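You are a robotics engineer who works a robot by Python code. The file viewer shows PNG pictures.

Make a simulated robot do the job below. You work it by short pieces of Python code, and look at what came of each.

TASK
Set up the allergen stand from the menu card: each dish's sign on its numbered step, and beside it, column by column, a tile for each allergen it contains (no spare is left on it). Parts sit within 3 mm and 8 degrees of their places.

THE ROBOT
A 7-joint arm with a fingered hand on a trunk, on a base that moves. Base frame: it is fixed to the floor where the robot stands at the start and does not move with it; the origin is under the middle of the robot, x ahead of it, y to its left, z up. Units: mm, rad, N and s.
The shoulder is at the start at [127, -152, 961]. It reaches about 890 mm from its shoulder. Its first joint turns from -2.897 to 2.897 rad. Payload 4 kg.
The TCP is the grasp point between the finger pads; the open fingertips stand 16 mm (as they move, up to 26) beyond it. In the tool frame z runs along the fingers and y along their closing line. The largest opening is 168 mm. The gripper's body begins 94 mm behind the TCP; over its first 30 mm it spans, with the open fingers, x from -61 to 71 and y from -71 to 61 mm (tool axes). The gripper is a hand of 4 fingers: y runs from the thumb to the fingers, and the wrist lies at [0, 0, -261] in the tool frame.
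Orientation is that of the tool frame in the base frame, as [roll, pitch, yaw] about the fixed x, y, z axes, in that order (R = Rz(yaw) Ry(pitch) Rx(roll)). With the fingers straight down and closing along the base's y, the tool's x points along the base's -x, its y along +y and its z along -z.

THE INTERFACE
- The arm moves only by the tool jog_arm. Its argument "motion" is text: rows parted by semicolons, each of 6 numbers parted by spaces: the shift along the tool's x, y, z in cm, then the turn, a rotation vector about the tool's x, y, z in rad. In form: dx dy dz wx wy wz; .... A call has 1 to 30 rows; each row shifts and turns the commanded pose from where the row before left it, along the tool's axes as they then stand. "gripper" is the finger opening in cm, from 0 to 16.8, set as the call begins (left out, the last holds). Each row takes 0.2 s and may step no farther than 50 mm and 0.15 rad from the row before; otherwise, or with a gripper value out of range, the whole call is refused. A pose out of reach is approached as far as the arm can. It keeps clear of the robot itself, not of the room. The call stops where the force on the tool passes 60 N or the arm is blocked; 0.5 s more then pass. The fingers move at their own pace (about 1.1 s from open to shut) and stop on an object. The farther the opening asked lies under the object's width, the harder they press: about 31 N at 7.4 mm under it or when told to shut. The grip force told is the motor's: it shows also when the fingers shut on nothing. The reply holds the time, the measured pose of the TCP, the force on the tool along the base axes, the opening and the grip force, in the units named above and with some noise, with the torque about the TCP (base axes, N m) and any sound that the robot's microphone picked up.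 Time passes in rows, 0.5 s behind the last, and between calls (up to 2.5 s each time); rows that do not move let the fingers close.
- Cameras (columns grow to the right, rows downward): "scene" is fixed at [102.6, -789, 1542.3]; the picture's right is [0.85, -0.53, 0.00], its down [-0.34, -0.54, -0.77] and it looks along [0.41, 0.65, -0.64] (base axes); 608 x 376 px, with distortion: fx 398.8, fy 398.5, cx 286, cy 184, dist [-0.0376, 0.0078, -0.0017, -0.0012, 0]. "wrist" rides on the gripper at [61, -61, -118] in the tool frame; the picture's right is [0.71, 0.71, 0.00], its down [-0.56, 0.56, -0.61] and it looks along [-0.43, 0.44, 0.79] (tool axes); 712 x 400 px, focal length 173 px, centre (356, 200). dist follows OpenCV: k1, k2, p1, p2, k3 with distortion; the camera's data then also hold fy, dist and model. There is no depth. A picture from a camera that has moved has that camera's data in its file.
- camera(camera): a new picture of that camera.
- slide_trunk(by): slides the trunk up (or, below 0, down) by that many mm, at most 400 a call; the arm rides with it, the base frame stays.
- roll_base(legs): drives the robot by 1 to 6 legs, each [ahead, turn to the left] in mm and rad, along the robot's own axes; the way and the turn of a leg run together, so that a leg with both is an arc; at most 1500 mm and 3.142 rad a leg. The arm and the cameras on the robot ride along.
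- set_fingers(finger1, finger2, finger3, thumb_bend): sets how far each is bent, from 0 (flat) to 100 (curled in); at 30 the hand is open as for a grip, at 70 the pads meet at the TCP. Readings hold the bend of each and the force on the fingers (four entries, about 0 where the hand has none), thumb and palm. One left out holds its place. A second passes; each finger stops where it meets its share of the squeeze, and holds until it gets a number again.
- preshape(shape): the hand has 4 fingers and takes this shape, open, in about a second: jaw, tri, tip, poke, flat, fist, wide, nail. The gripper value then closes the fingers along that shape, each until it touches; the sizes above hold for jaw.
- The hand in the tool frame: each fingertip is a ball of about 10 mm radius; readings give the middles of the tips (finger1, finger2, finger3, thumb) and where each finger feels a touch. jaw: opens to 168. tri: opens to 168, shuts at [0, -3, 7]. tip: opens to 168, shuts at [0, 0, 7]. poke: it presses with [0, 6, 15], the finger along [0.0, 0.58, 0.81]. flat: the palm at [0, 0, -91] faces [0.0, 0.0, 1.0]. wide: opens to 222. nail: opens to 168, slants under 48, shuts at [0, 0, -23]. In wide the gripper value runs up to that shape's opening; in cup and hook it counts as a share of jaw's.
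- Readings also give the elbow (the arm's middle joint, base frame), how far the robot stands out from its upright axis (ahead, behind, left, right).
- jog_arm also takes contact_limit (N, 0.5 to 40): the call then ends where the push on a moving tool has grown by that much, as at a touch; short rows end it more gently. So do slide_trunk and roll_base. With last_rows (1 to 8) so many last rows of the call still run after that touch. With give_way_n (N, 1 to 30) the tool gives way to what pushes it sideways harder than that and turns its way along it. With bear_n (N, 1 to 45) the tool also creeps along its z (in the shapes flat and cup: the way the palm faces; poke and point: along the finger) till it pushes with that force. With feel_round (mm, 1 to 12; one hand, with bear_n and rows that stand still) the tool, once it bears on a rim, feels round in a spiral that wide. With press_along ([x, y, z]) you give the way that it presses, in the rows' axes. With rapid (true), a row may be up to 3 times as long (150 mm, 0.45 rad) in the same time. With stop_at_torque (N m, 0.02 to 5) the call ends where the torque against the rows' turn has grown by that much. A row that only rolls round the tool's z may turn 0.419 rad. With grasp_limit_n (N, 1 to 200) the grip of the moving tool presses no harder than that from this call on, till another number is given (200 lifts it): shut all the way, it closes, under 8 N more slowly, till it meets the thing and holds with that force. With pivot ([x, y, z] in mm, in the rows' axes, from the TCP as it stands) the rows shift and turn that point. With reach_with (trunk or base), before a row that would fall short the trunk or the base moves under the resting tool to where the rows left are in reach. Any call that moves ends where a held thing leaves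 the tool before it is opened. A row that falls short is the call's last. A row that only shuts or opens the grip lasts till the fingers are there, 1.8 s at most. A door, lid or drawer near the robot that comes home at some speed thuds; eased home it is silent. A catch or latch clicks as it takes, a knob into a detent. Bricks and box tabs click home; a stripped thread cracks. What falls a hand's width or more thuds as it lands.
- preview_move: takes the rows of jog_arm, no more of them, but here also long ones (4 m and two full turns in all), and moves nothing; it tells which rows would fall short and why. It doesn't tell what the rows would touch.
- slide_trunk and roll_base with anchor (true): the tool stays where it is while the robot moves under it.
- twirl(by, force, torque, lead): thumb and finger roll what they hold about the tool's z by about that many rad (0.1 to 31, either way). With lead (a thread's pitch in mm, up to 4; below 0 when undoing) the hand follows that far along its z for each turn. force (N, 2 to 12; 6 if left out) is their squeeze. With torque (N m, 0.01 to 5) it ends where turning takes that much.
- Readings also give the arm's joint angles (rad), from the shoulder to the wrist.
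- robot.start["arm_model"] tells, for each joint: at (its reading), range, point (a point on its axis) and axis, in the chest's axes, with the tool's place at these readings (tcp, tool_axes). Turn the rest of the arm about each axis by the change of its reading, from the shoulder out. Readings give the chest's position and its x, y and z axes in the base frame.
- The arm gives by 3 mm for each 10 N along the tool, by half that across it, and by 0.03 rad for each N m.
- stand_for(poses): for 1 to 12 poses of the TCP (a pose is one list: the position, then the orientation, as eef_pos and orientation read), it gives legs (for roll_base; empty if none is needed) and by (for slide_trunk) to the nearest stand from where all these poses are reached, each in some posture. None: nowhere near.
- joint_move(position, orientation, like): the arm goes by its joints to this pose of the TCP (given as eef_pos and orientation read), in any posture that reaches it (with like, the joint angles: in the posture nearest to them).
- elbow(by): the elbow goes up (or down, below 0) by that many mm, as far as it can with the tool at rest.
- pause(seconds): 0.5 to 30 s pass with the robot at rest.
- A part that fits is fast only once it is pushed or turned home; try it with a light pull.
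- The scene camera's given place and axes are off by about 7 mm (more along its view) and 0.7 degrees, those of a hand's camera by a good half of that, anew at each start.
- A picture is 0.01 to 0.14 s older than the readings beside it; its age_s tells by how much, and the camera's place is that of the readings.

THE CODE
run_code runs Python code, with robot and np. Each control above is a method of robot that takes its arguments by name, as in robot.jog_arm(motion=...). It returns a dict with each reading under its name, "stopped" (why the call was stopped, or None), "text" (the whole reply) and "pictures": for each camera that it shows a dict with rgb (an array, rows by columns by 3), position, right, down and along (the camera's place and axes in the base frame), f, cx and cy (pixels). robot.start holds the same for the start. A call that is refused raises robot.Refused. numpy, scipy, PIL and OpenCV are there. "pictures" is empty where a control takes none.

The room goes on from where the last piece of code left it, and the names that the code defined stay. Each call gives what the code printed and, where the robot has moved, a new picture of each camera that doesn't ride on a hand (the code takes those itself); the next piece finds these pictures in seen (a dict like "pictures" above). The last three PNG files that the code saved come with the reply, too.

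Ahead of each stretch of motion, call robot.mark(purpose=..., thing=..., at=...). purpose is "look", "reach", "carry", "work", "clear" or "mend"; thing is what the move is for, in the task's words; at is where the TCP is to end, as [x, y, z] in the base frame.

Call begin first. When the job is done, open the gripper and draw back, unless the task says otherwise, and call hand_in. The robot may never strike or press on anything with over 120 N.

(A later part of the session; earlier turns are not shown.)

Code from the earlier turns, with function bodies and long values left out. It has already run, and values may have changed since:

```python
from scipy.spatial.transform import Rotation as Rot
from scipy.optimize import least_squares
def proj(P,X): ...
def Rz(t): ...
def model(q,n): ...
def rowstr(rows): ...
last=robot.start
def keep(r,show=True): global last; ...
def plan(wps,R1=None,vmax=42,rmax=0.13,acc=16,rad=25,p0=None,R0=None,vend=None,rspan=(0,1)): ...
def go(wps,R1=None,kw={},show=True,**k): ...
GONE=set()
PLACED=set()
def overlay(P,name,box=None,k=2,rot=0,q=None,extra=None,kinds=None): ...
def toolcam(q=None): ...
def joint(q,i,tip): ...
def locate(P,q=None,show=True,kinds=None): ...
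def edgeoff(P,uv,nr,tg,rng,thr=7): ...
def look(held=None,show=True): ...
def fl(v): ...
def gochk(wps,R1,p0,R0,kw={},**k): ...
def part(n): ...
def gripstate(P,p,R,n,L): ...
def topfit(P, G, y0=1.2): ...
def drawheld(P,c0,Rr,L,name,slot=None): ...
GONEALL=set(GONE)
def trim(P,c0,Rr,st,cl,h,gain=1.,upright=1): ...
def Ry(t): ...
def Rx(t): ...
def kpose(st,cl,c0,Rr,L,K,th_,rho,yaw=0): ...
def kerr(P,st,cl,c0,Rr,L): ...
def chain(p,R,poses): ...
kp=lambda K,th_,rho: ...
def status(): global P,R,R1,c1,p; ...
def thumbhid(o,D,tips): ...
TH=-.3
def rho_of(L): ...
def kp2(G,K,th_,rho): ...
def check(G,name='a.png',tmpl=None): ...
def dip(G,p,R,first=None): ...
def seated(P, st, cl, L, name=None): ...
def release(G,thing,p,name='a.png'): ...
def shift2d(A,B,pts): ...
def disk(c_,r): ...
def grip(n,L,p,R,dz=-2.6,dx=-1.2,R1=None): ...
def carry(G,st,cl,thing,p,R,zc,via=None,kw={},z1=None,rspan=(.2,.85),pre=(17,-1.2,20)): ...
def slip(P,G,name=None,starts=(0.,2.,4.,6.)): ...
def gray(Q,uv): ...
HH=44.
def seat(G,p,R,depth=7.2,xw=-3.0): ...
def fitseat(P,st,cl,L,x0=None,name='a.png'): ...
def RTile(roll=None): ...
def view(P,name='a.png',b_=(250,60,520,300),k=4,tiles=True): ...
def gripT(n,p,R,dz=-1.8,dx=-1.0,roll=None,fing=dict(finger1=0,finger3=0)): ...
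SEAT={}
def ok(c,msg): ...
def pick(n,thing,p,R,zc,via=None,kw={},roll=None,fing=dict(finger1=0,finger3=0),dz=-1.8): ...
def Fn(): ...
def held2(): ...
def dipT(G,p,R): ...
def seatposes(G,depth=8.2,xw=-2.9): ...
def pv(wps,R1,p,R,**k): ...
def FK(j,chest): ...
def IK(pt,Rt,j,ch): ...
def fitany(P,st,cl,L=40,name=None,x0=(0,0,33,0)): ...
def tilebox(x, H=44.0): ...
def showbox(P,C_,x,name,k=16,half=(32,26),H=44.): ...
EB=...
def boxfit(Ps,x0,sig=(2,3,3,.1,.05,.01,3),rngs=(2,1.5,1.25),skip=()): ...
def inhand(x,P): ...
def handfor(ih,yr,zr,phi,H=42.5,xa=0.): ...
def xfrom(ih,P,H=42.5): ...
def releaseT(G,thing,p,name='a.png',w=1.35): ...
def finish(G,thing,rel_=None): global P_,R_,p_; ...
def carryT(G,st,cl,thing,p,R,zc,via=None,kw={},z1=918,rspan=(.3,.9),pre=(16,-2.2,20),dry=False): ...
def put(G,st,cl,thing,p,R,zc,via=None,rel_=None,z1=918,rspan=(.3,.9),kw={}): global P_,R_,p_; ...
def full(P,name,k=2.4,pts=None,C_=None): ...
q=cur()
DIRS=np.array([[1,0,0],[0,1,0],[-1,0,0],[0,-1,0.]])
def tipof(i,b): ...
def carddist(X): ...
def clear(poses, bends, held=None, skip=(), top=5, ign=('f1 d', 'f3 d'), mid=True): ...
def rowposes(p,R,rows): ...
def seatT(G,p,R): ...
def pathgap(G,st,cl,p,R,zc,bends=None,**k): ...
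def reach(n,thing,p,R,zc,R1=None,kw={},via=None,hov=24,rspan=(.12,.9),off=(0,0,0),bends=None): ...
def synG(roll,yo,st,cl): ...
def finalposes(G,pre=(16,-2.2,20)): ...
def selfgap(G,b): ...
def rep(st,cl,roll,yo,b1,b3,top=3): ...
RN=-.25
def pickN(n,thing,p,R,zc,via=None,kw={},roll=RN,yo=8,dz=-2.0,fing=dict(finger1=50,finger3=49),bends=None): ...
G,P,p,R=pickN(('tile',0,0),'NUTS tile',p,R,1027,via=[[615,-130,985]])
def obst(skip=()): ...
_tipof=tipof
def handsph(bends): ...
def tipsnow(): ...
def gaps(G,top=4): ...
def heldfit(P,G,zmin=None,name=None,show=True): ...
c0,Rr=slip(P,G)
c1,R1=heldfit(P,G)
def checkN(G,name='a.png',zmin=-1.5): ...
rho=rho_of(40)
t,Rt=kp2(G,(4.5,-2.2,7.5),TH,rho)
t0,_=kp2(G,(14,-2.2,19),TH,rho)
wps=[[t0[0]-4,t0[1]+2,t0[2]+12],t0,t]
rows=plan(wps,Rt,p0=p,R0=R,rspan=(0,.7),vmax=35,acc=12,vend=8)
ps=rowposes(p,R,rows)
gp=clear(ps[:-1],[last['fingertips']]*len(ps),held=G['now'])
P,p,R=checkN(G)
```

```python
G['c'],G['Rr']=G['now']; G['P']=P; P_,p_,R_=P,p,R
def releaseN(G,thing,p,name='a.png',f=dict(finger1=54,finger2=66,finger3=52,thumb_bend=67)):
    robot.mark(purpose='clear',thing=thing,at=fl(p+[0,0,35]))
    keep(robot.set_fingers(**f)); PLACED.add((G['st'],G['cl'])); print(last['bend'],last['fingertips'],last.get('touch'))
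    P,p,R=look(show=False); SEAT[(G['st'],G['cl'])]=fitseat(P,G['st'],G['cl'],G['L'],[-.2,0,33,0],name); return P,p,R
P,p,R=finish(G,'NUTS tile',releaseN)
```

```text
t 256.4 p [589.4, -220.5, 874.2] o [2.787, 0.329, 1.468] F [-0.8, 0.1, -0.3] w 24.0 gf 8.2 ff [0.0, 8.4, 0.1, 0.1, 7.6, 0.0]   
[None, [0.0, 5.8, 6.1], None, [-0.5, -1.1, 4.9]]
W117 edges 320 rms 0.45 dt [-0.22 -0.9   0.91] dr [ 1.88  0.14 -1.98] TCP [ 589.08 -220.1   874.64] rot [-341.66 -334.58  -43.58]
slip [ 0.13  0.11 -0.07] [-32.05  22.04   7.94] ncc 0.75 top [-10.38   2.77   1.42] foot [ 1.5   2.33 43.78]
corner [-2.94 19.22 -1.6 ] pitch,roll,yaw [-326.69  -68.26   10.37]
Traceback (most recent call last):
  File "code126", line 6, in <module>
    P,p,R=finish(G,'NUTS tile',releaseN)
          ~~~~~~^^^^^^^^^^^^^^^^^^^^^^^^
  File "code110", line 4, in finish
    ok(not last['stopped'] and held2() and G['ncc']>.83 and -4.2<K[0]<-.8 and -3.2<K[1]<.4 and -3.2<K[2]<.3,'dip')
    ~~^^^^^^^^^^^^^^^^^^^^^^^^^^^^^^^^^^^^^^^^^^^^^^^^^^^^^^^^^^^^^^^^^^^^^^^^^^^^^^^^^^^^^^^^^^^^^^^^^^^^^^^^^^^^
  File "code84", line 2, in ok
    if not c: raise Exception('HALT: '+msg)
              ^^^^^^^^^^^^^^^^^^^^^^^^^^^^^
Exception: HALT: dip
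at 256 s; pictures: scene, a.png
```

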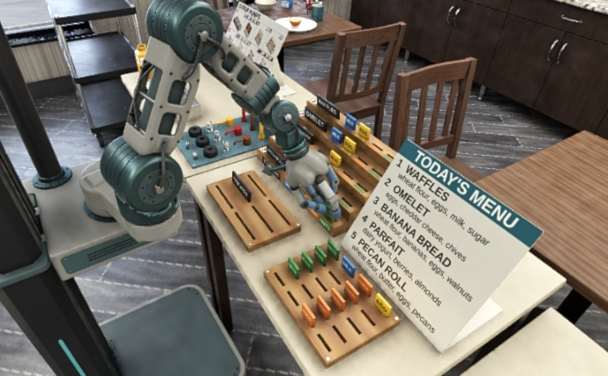

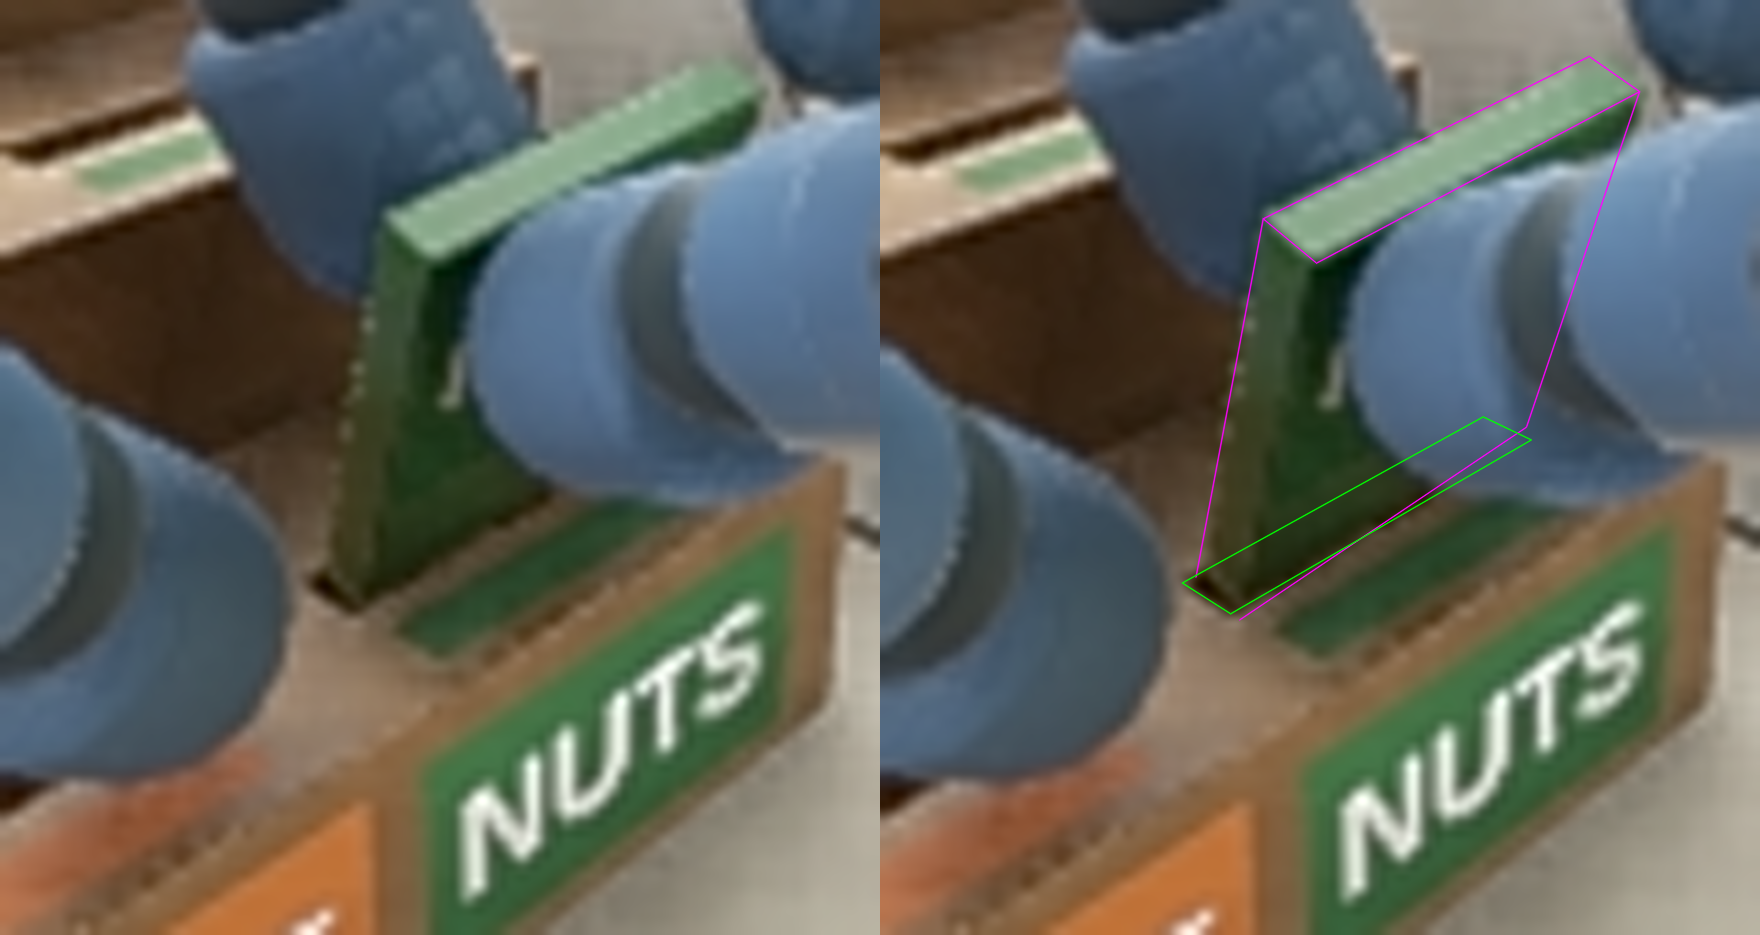

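```python
P,p,R=seatT(G,p_,R_)
```

```text
t 258.2 p [603.9, -223.2, 869.6] o [3.117, 0.279, 1.548] F [-0.2, 0.5, 0.4] w 24.0 gf 7.6 ff [0.0, 7.9, 0.0, 0.0, 7.7, 0.0]   
[None, [0.6, 4.9, 6.1], None, [-0.1, -0.9, 4.8]]
W118 edges 360 rms 0.37 dt [ 0.07 -0.78  1.12] dr [ 1.69  0.   -0.82] TCP [ 603.36 -223.08  869.57] rot [-276.96  -19.84  -21.96]
slip [0.3  0.14 0.28] [-18.46  16.73   1.88] ncc 0.84 top [-10.18   2.93   1.73] foot [ 1.47  1.84 44.15]
corner [-2.16 18.95 -8.75] pitch,roll,yaw [ 2.01 -8.83  2.69]
at 258 s; pictures: scene, c.png
```

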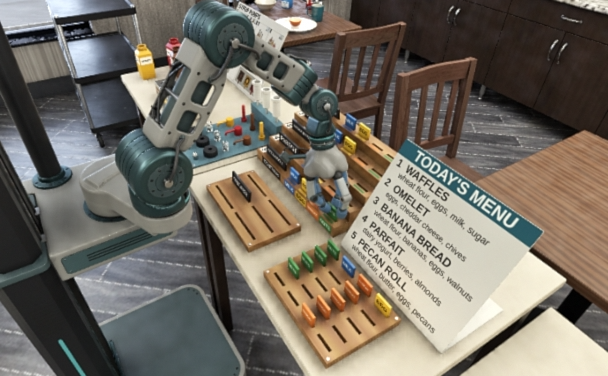

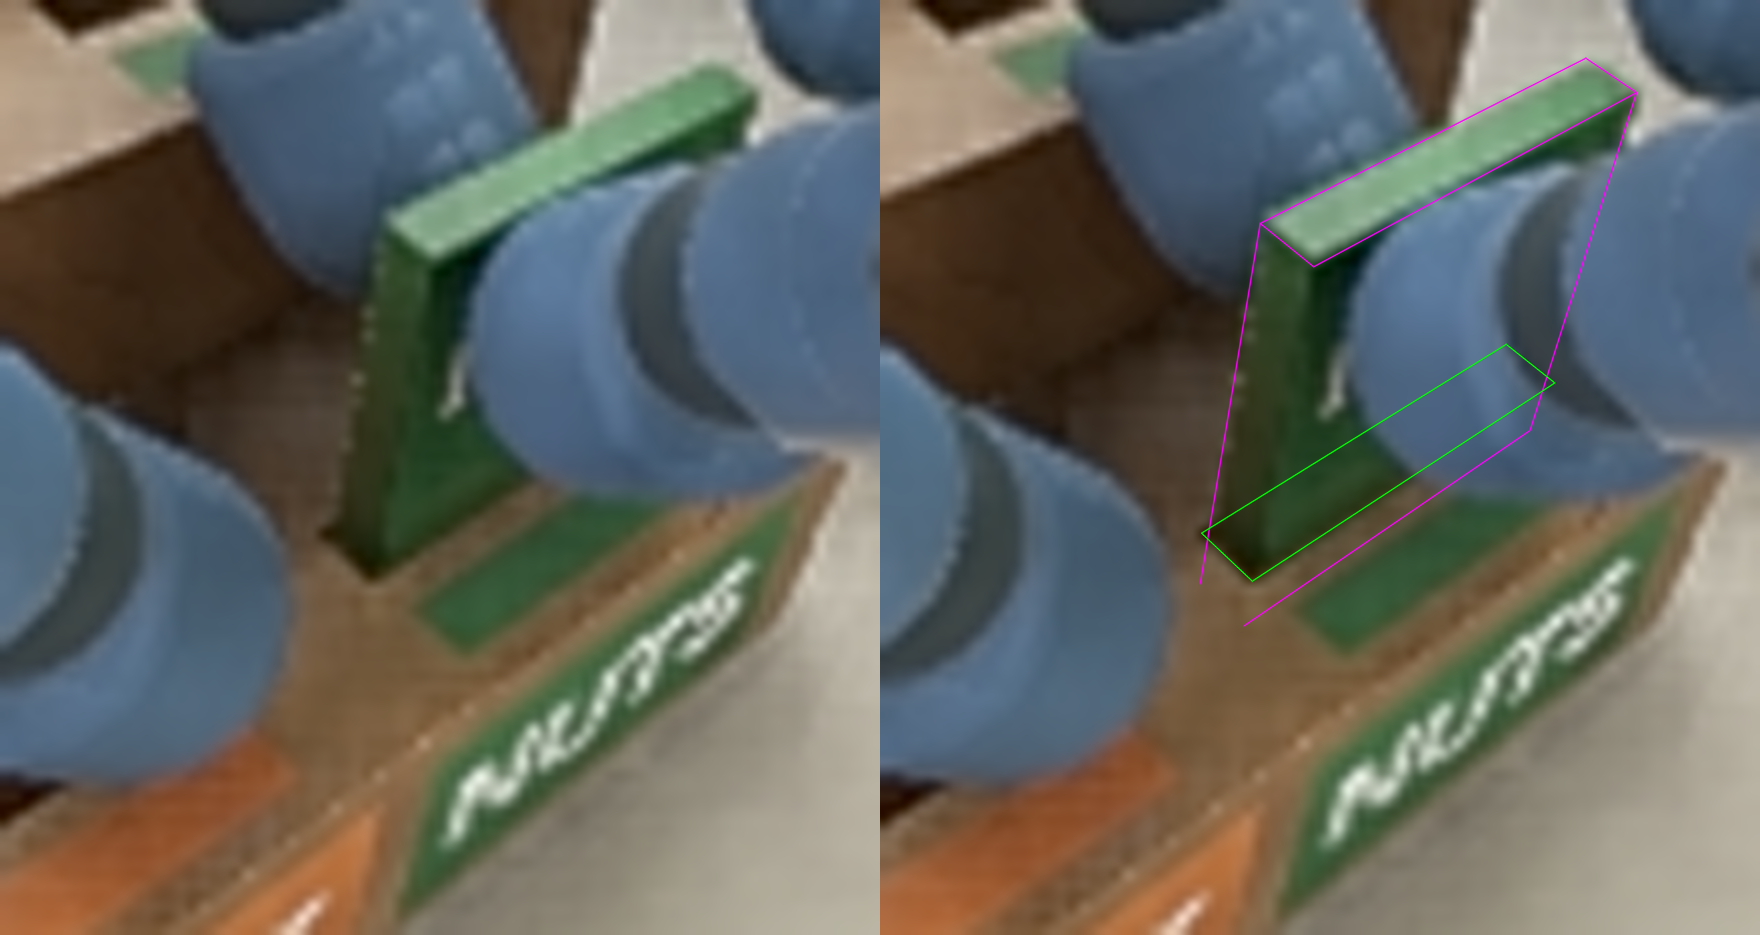

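```python
P,p,R=releaseN(G,'NUTS tile',p,'d.png'); print(p-model(q,('slot',5,3,0)))
```

```text
t 259.4 p [604.4, -223.7, 870.5] o [3.117, 0.279, 1.546] F [-1.4, 0.1, 0.4] w 32.2 gf 1.2 ff [0.0, 2.0, 0.0, 0.0, 0.0, 0.1]   
[53.0, 66.0, 52.0, 67.0] [[45.2, 0.0, 8.1], [-0.1, 17.0, 6.3], [-46.5, 0.1, 7.6], [0.7, -14.8, 6.1]] [None, [2.3, 29.8, 5.2], None, None]
top: across 0.6 along -1.0 height 31.9 roll 0.001 n 47 rms 0.25
[-2.57  9.44 34.62]
at 259 s; pictures: scene, d.png
```

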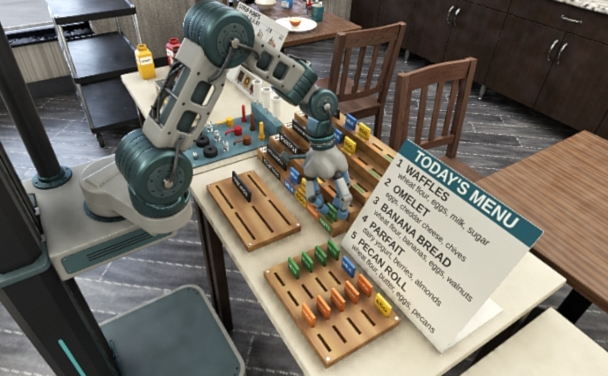

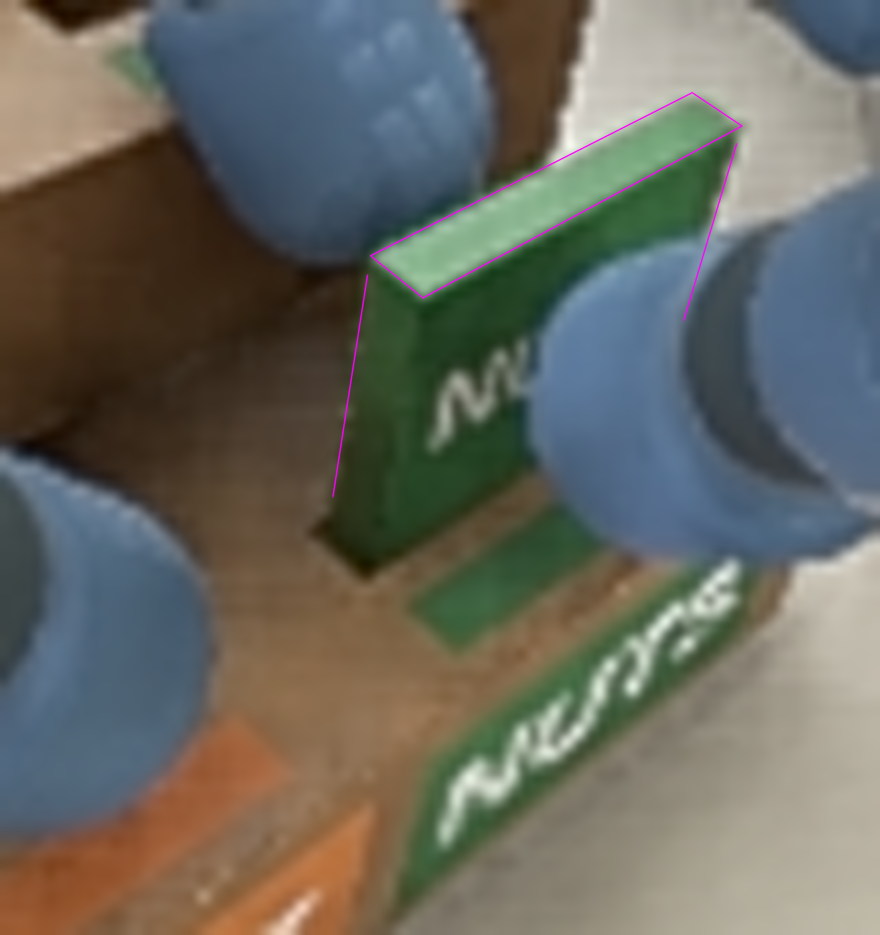

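```python
def reach(n,thing,p,R,zc,R1=None,kw={},via=None,hov=24,rspan=(.12,.9),off=(0,0,0),bends=None):
    t,yaw=part(n); t=t+Rz(yaw)@off
    wps=([[p[0],p[1],zc]] if zc else [])+(via or [])+[[t[0],t[1],t[2]+60],t+[0,0,hov]]
    rows=plan(wps,R1,p0=p,R0=R,rspan=rspan,vmax=45,acc=15); ps=rowposes(p,R,rows)[1:-1]
    gp=clear(ps,bends or [last['fingertips']]*len(ps),top=3); print(gp); ok(not gp or gp[0][1]>5,'gap')
    robot.mark(purpose='reach',thing=thing,at=fl(t))
    gochk(wps,R1,p,R,kw=kw,rspan=rspan,vmax=45,acc=15)
    return look()
def pickF(n,thing,p,R,zc,via=None,roll=RN,yo=7.5,dz=-2.4,dx=-1.9):
    off=np.array([dx,yo-6*np.sin(roll),0])
    P,p,R=reach(n,thing,p,R,zc,R1=RTile(roll),via=via,off=off); t,yaw=part(n); t=t+Rz(yaw)@off
    print(last['bend'],last['fingertips']); ok(not last['stopped'] and not last.get('touch') and np.linalg.norm(p-t-[0,0,24])<7,'reach')
    t=t+[0,0,dz]; go([[t[0],t[1],p[2]-9],t],RTile(roll),p0=p,R0=R,rspan=(0,.4),vmax=12,acc=9,vend=6,rad=4); print(last['bend'],last.get('touch'))
    ok(not last['stopped'] and Fn()<2.5 and max(last['finger forces'])<1.5,'down')
    keep(robot.set_fingers(finger2=72,thumb_bend=72)); print(last['bend'],last['fingertips'],last.get('touch'))
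    GONE.add(n); GONEALL.add(n)
    P,p,R=look(held=40); G=gripstate(P,p,R,n,40); topfit(P,G,y0=1.8); drawheld(P,G['c'],G['Rr'],40,'b.png')
    return G,P,p,R
G,P,p,R=pickF(('tile',0,1),'NUTS tile',p,R,912)
```

```text
[(('rack0,1', 'f1 d'), 17.3, 6), (('rack0,1', 'f3 d'), 18.0, 6), (('placed5,3', 'f1 d'), 19.5, 0)]
t 261.7 p [431.4, -308.6, 875.8] o [-3.14, 0.25, 1.531] F [0.3, -0.5, 0.7] w 31.0 gf 0.0 ff [0.0, 0.1, 0.0, 0.0, 0.1, 0.0]   
W120 edges 150 rms 0.37 dt [-0.64 -1.35 -0.11] dr [ 4.24 -2.97 -2.6 ] TCP [ 431.67 -308.54  875.11] rot [-248.49    2.2   -38.76]
[54.0, 66.0, 52.0, 66.0] [[43.0, -0.1, 7.0], [-0.8, 17.6, 7.2], [-46.5, 0.1, 7.6], [-0.1, -15.2, 6.4]]
t 262.7 p [431.2, -310.1, 853.2] o [-3.141, 0.25, 1.531] F [0.1, -1.3, 0.4] w 31.0 gf 0.1 ff [0.0, 0.0, 0.0, 0.0, 0.1, 0.0]   
[54.0, 66.0, 52.0, 66.0] None
t 264.0 p [431.1, -309.8, 853.2] o [-3.141, 0.25, 1.531] F [0.3, -0.2, 0.9] w 28.4 gf 5.3 ff [0.0, 5.6, 0.0, 0.1, 5.3, 0.1]   
[54.0, 67.0, 52.0, 71.0] [[43.0, -0.1, 7.0], [0.1, 15.0, 7.6], [-46.5, 0.1, 7.6], [-0.4, -6.4, 4.9]] [None, [0.0, 7.7, 7.6], None, [0.6, 3.3, 5.9]]
W121 edges 135 rms 0.56 dt [-0.3  -0.69  1.31] dr [ 4.62 -4.06 -2.67] TCP [ 430.99 -309.98  852.24] rot [-248.79    0.32  -38.49]
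in slot: along -0.73 lean -3.34 mm yaw 0.001 top [-9.48 -1.4   1.55] foot [ 1.31  2.27 44.05] {'tn': 0, 'tf': 2, 'tl': 0, 'tr': 3, 'vr': 0}
at 264 s; pictures: scene, b.png
```

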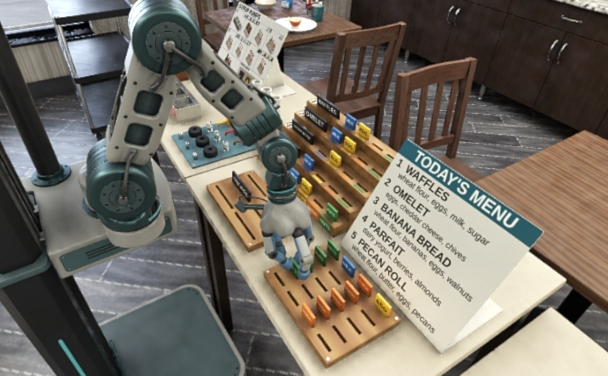

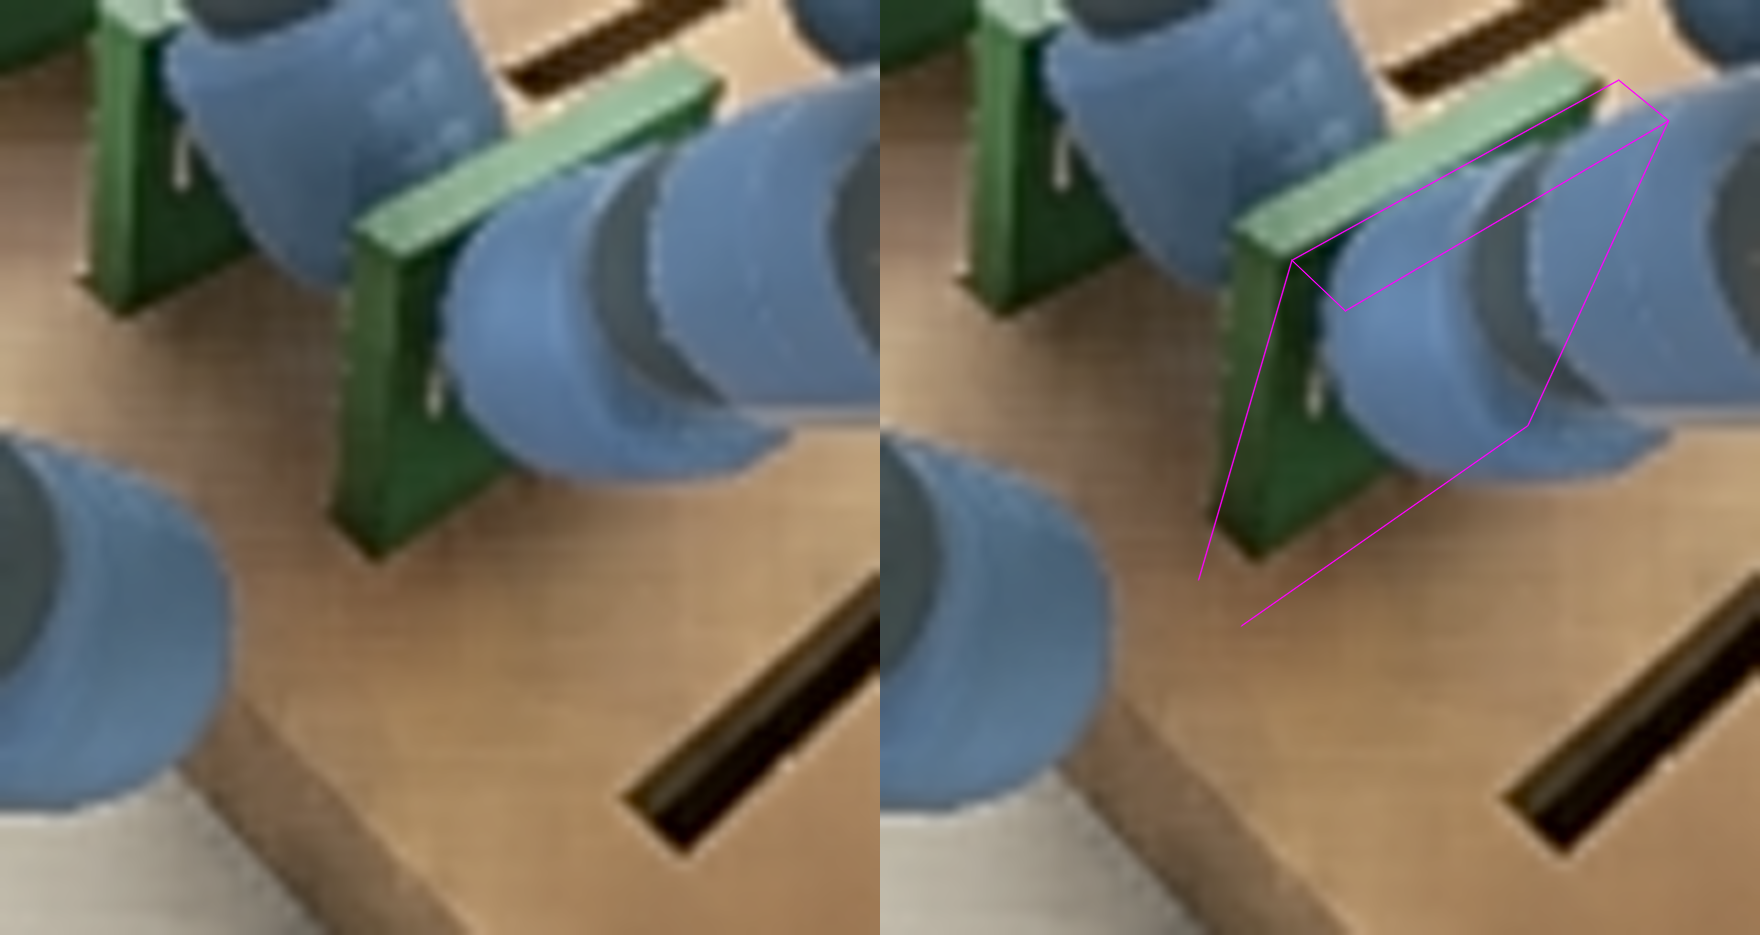

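```python
keep(robot.set_fingers(finger2=74)); print(last['bend'],last['fingertips'],last.get('touch'))
P,p,R=look(held=40); G=gripstate(P,p,R,('tile',0,1),40); yc=(last['fingertips'][1][1]+last['fingertips'][3][1])/2+1.0; topfit(P,G,y0=yc); drawheld(P,G['c'],G['Rr'],40,'b.png')
```

```text
t 265.4 p [432.4, -309.8, 852.3] o [-3.141, 0.25, 1.531] F [-0.6, 0.5, -0.7] w 29.8 gf 2.1 ff [0.0, 1.7, 0.0, 0.0, 1.8, 0.1]   
[54.0, 70.0, 52.0, 69.0] [[43.0, -0.1, 7.0], [0.2, 10.7, 6.4], [-46.5, 0.1, 7.6], [-0.2, -12.3, 6.9]] [None, [0.4, 1.2, 6.2], None, [0.0, -4.1, 6.5]]
W122 edges 126 rms 0.52 dt [-0.24 -0.92  1.63] dr [ 4.76 -4.42 -2.81] TCP [ 431.01 -310.    851.39] rot [-248.25    0.56  -38.52]
in slot: along -0.12 lean -3.13 mm yaw 0.000 top [-9.09 -1.2   0.56] foot [ 1.69  2.23 43.08] {'tn': 4, 'tf': 11, 'tl': 3, 'tr': 3, 'vr': 1}
at 265 s; pictures: scene, b.png
```

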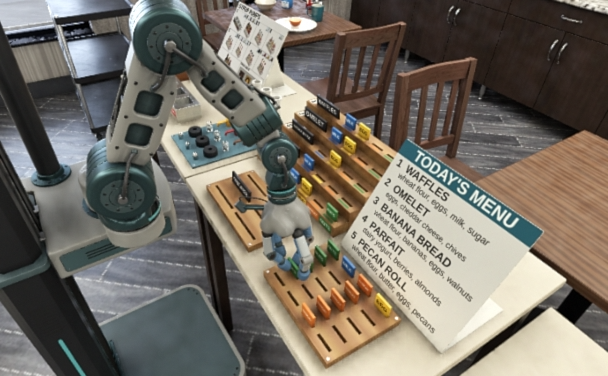

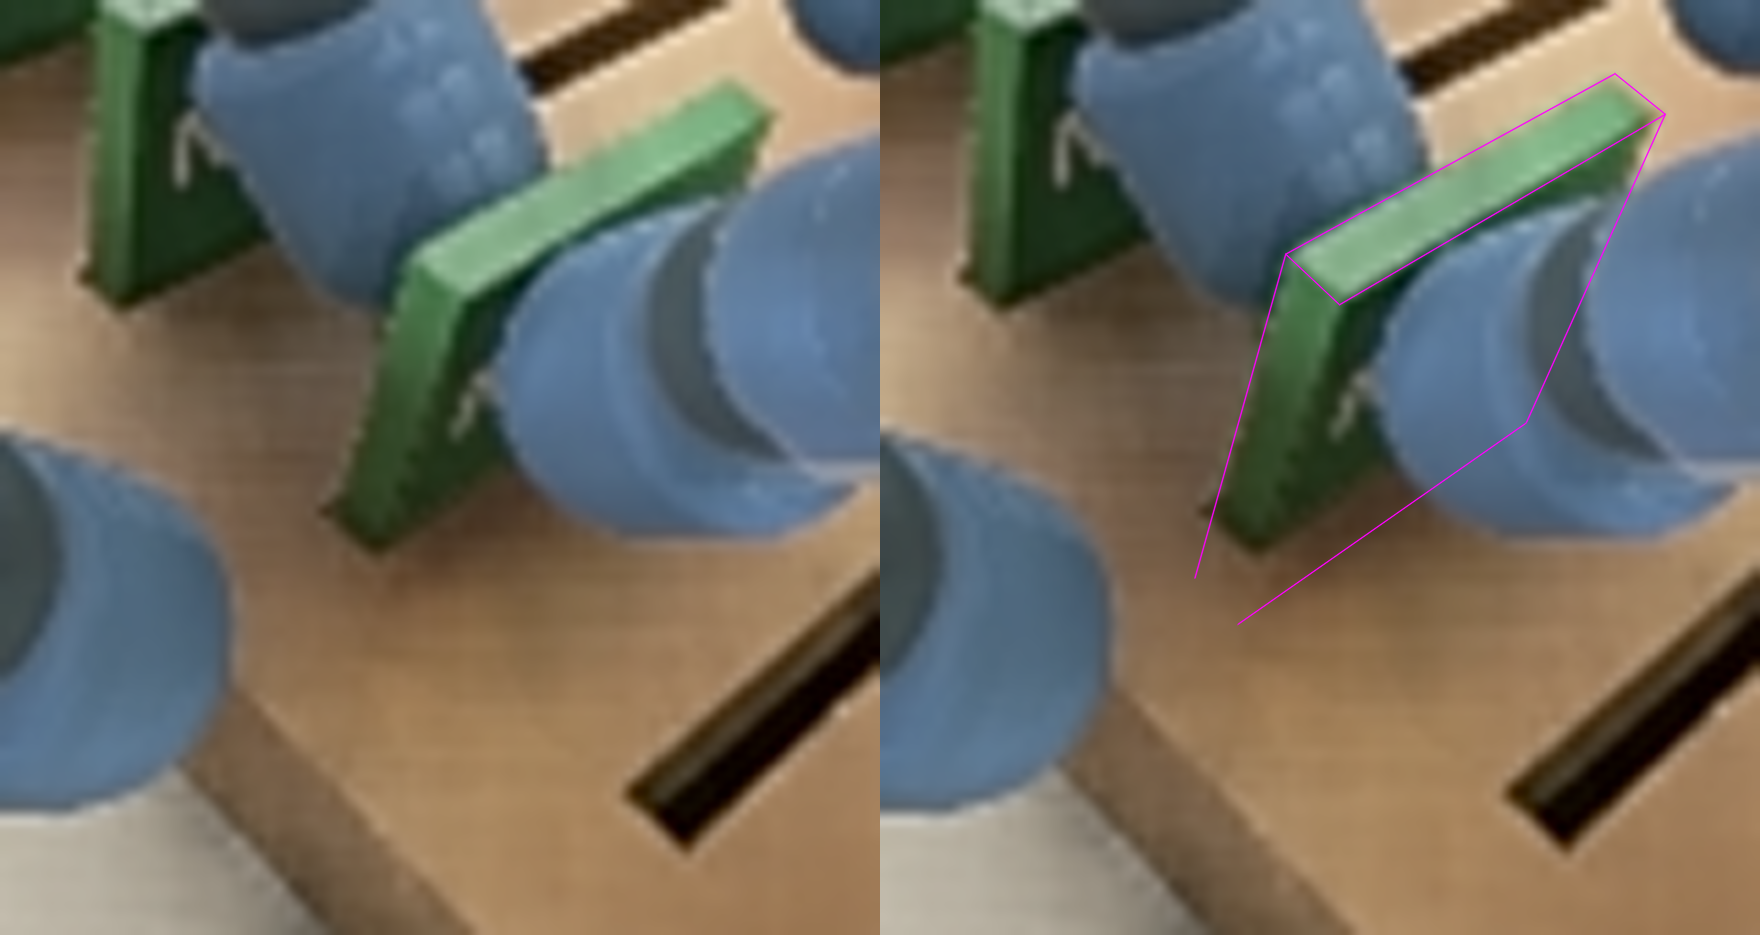

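```python
keep(robot.jog_arm(motion='0 0 0 0 0 0',grasp_limit_n=28)); print(last['bend'],last['fingertips'],last.get('touch'))
keep(robot.set_fingers(finger2=74,thumb_bend=70.5)); print(last['bend'],last['fingertips'],last.get('touch'))
P,p,R=look(held=40); G=gripstate(P,p,R,('tile',0,1),40); yc=(last['fingertips'][1][1]+last['fingertips'][3][1])/2+.8; topfit(P,G,y0=yc); drawheld(P,G['c'],G['Rr'],40,'b.png')
```

```text
t 266.1 p [432.0, -309.7, 852.6] o [-3.141, 0.25, 1.531] F [-1.0, -0.4, 0.1] w 28.3 gf 9.5 ff [0.0, 9.5, 0.0, 0.0, 10.4, 0.0]   
[54.0, 67.0, 52.0, 70.0] [[43.0, -0.1, 7.0], [0.0, 14.6, 7.7], [-46.5, 0.1, 7.6], [-0.1, -3.8, 5.3]] [None, [0.1, 9.5, 6.7], None, [0.1, 3.2, 6.4]]
t 267.4 p [430.9, -309.0, 852.8] o [-3.14, 0.25, 1.531] F [-0.5, 1.1, 1.4] w 29.5 gf 12.6 ff [0.0, 12.6, 0.0, 0.1, 13.0, 0.1]   
[54.0, 71.0, 52.0, 70.0] [[43.0, -0.1, 7.0], [0.1, 7.6, 3.3], [-46.5, 0.1, 7.6], [-0.4, -10.3, 10.3]] [None, [0.5, 1.1, 5.1], None, [0.4, -4.4, 9.0]]
W123 edges 130 rms 0.51 dt [-0.13 -0.89  1.34] dr [ 3.38 -4.77 -2.16] TCP [ 430.31 -309.75  852.39] rot [-248.68    2.7   -39.12]
in slot: along -0.71 lean -4.86 mm yaw -0.002 top [-9.59 -2.21  1.91] foot [ 1.16  3.3  44.21] {'tn': 0, 'tf': 11, 'tl': 3, 'tr': 3, 'vr': 0}
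at 267 s; pictures: scene, b.png
```

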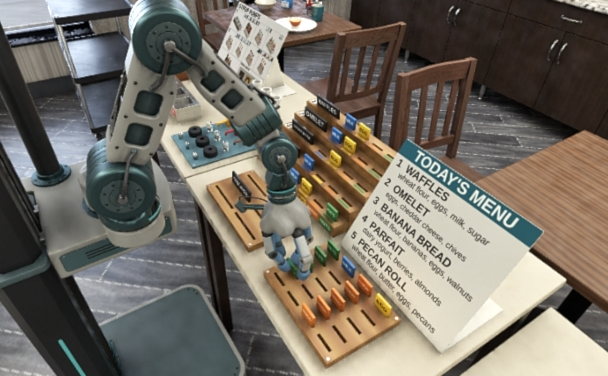

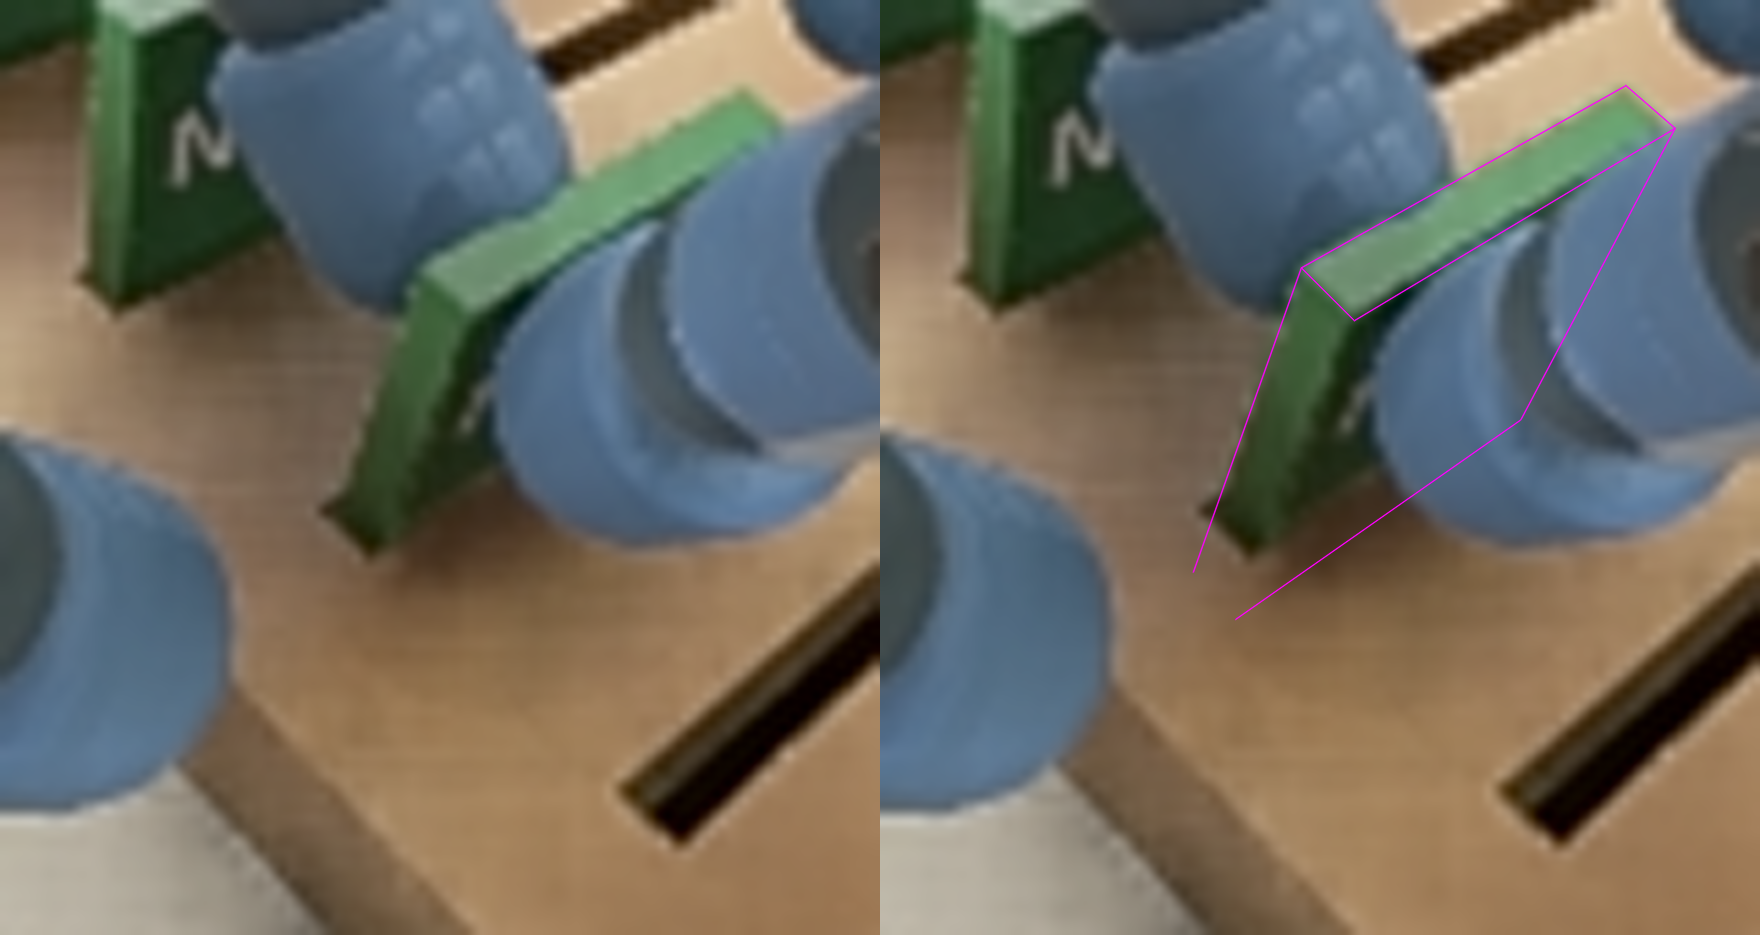

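```python
robot.mark(purpose='mend',thing='NUTS tile',at=fl(p+[1.3,0,-1]))
keep(robot.set_fingers(finger2=67,thumb_bend=67)); print(last['bend'],last['fingertips'],last.get('touch'))
P,p,R=look(held=40); G=gripstate(P,p,R,('tile',0,1),40); topfit(P,G,y0=G['top'][1]); drawheld(P,G['c'],G['Rr'],40,'a.png')
```

```text
t 268.5 p [432.6, -310.2, 852.8] o [-3.141, 0.25, 1.531] F [0.9, 0.3, -0.1] w 30.9 gf 0.1 ff [0.0, 0.0, 0.0, 0.0, 0.0, 0.1]   
[54.0, 67.0, 52.0, 67.0] [[43.0, -0.1, 7.0], [0.5, 16.0, 6.7], [-46.5, 0.1, 7.6], [-0.7, -15.8, 6.6]] None
W124 edges 115 rms 0.56 dt [-0.41 -4.38  2.31] dr [ 15.45  -5.39 -11.26] TCP [ 430.88 -309.91  850.86] rot [-253.49  -12.25  -42.19]
in slot: along 1.77 lean -0.58 mm yaw 0.189 top [-7.44  1.53 -0.47] foot [ 3.52  1.43 42.15] {'tn': 8, 'tf': 5, 'tl': 0, 'tr': 3, 'vr': 1}
at 269 s; pictures: scene, a.png
```

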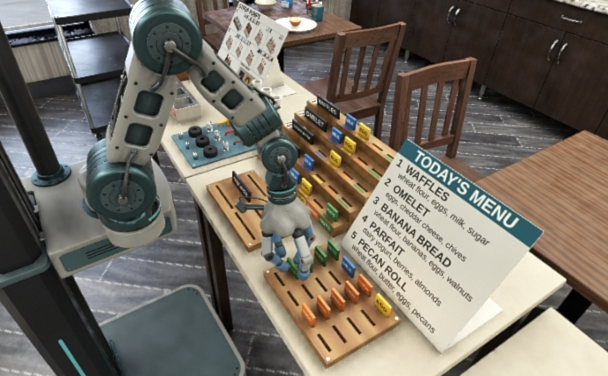

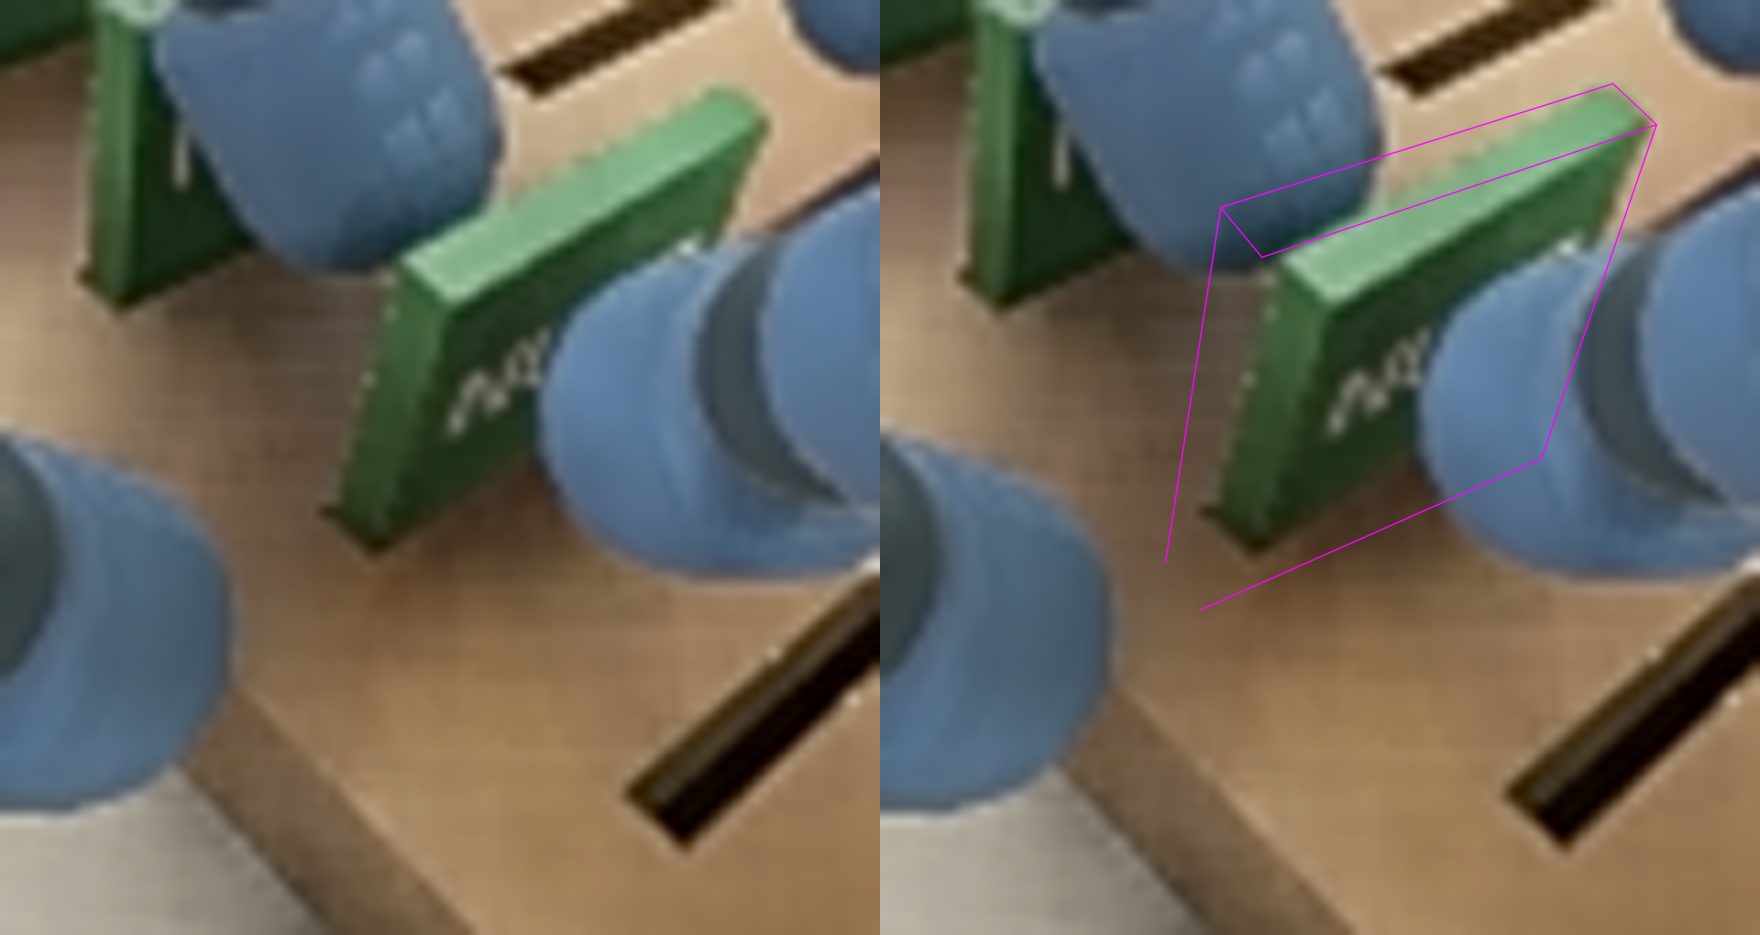

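```python
keep(robot.jog_arm(motion='0 0 0 0 0 0',gripper=0,grasp_limit_n=14)); print(last['bend'],last['fingertips'],last.get('touch'))
P,p,R=look(held=40); G=gripstate(P,p,R,('tile',0,1),40); yc=(last['fingertips'][1][1]+last['fingertips'][3][1])/2+.8; topfit(P,G,y0=yc); drawheld(P,G['c'],G['Rr'],40,'b.png')
```

```text
t 269.2 p [431.1, -312.4, 852.5] o [3.14, 0.259, 1.527] F [-1.0, -7.2, 0.6] w 0.2 gf 8.0 ff [8.4, 2.4, 0.1, 0.0, 2.3, 0.0]   
[19.0, 69.0, 6.0, 70.0] [[107.7, 0.0, -0.7], [0.6, 12.2, 8.4], [-123.2, -0.2, -12.2], [0.5, -9.5, 7.1]] [[117.0, -6.0, 3.0], [-0.5, 3.9, 8.1], None, [0.0, -2.2, 7.4]]
W125 edges 119 rms 0.54 dt [-1.32 -3.03  0.68] dr [10.99 -5.13 -6.67] TCP [ 429.91 -313.18  851.81] rot [-259.91   -8.37  -44.08]
in slot: along -2.03 lean -2.22 mm yaw 0.003 top [-7.71  0.73  0.68] foot [ 3.58  2.68 43.16] {'tn': 3, 'tf': 11, 'tl': 3, 'tr': 3, 'vr': 0}
at 269 s; pictures: scene, b.png
```

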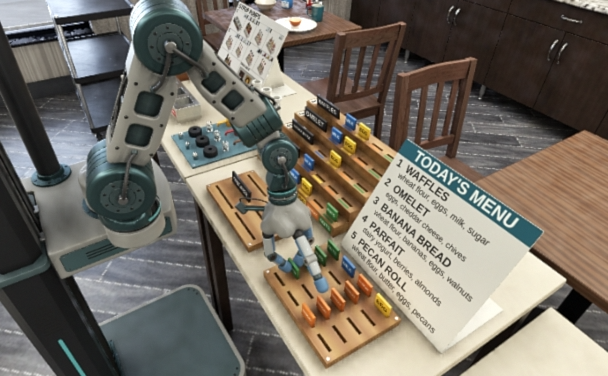

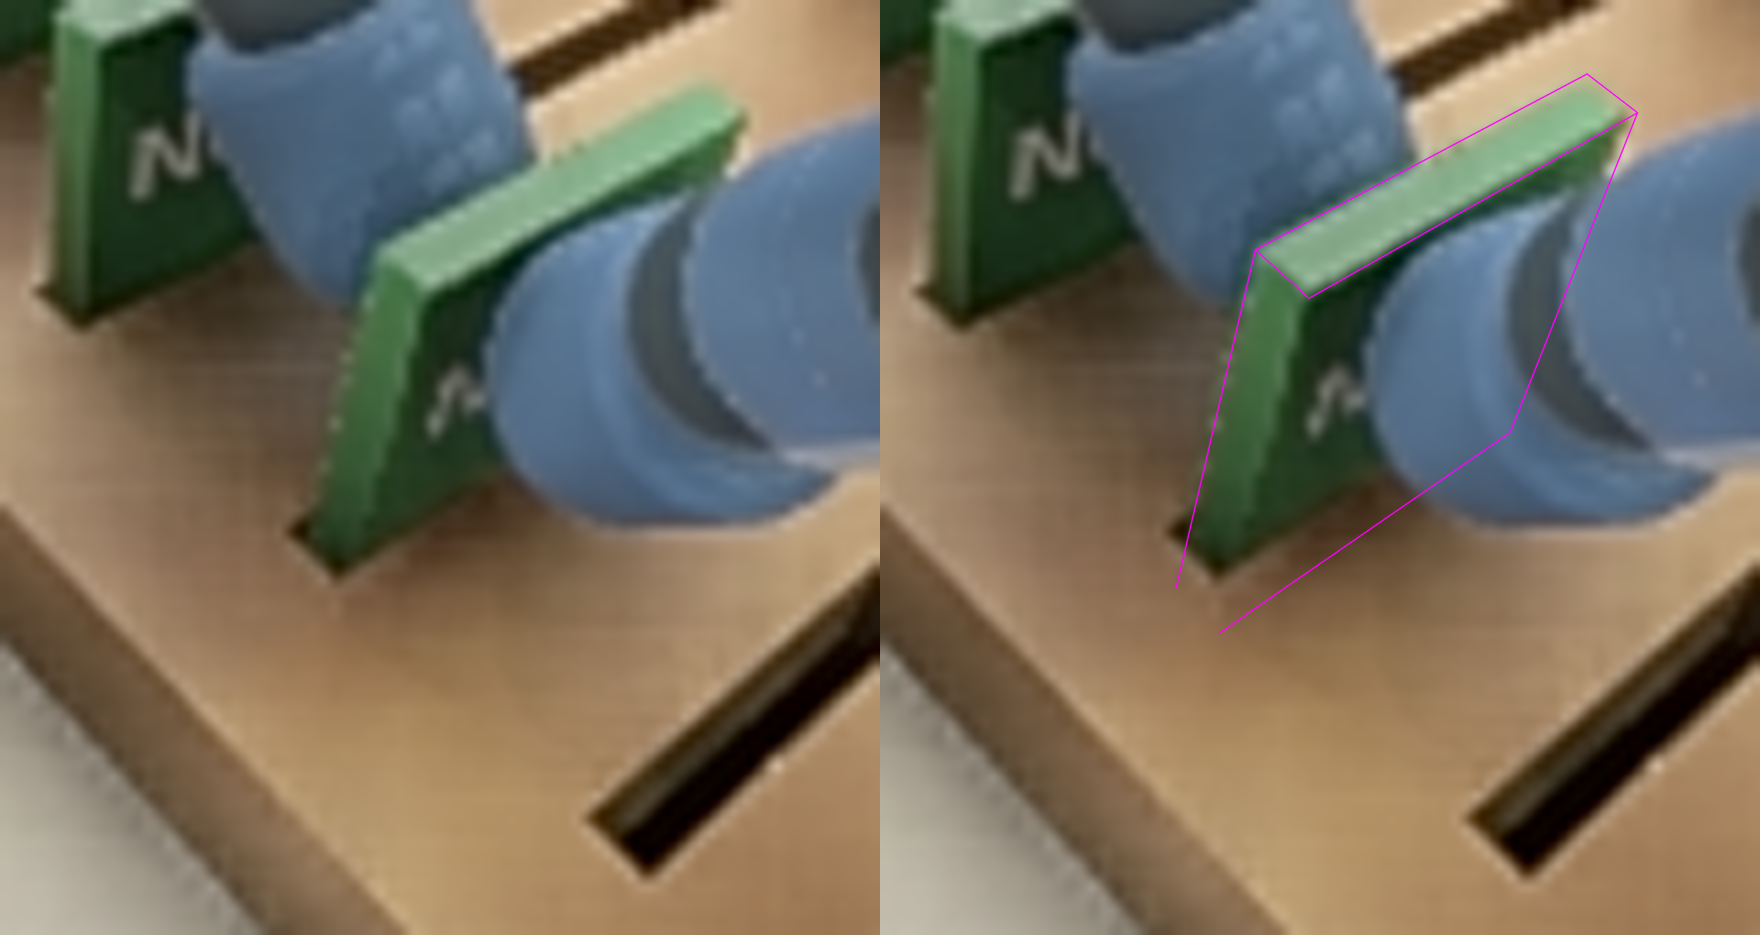

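```python
pc=np.array([431.,-310.,852.3]); Rc=RTile(-.249)
ps=[(pc+[0,-.3,1.5],RTile(-.21)),(pc+[.6,-.4,1.5],RTile(-.18)),(pc+[.8,-.4,-.8],RTile(-.18))]
robot.mark(purpose='mend',thing='NUTS tile',at=fl(ps[-1][0]))
keep(robot.jog_arm(motion=rowstr(chain(pc,Rc,ps)),gripper=1.25)); print(last['bend'],last['fingertips'],last.get('touch'))
P,p,R=look(held=40); overlay(P,'a.png',k=2.4,q=P['q'])
```

```text
t 270.4 p [431.5, -309.5, 852.6] o [-3.134, 0.182, 1.536] F [0.0, 0.0, -0.3] w 13.5 gf 0.0 ff [0.0, 0.0, 0.1, 0.0, 0.0, 0.0]   
[7.0, 67.0, 5.0, 67.0] [[120.7, -0.1, -10.0], [-0.4, 16.4, 6.9], [-123.2, -0.2, -12.2], [0.1, -16.3, 7.3]] None
W126 edges 135 rms 0.42 dt [-0.25 -1.64  0.93] dr [ 5.24 -2.87 -2.27] TCP [ 431.77 -309.27  850.97] rot [-181.07    5.01  -34.2 ]
at 270 s; pictures: scene, a.png
```

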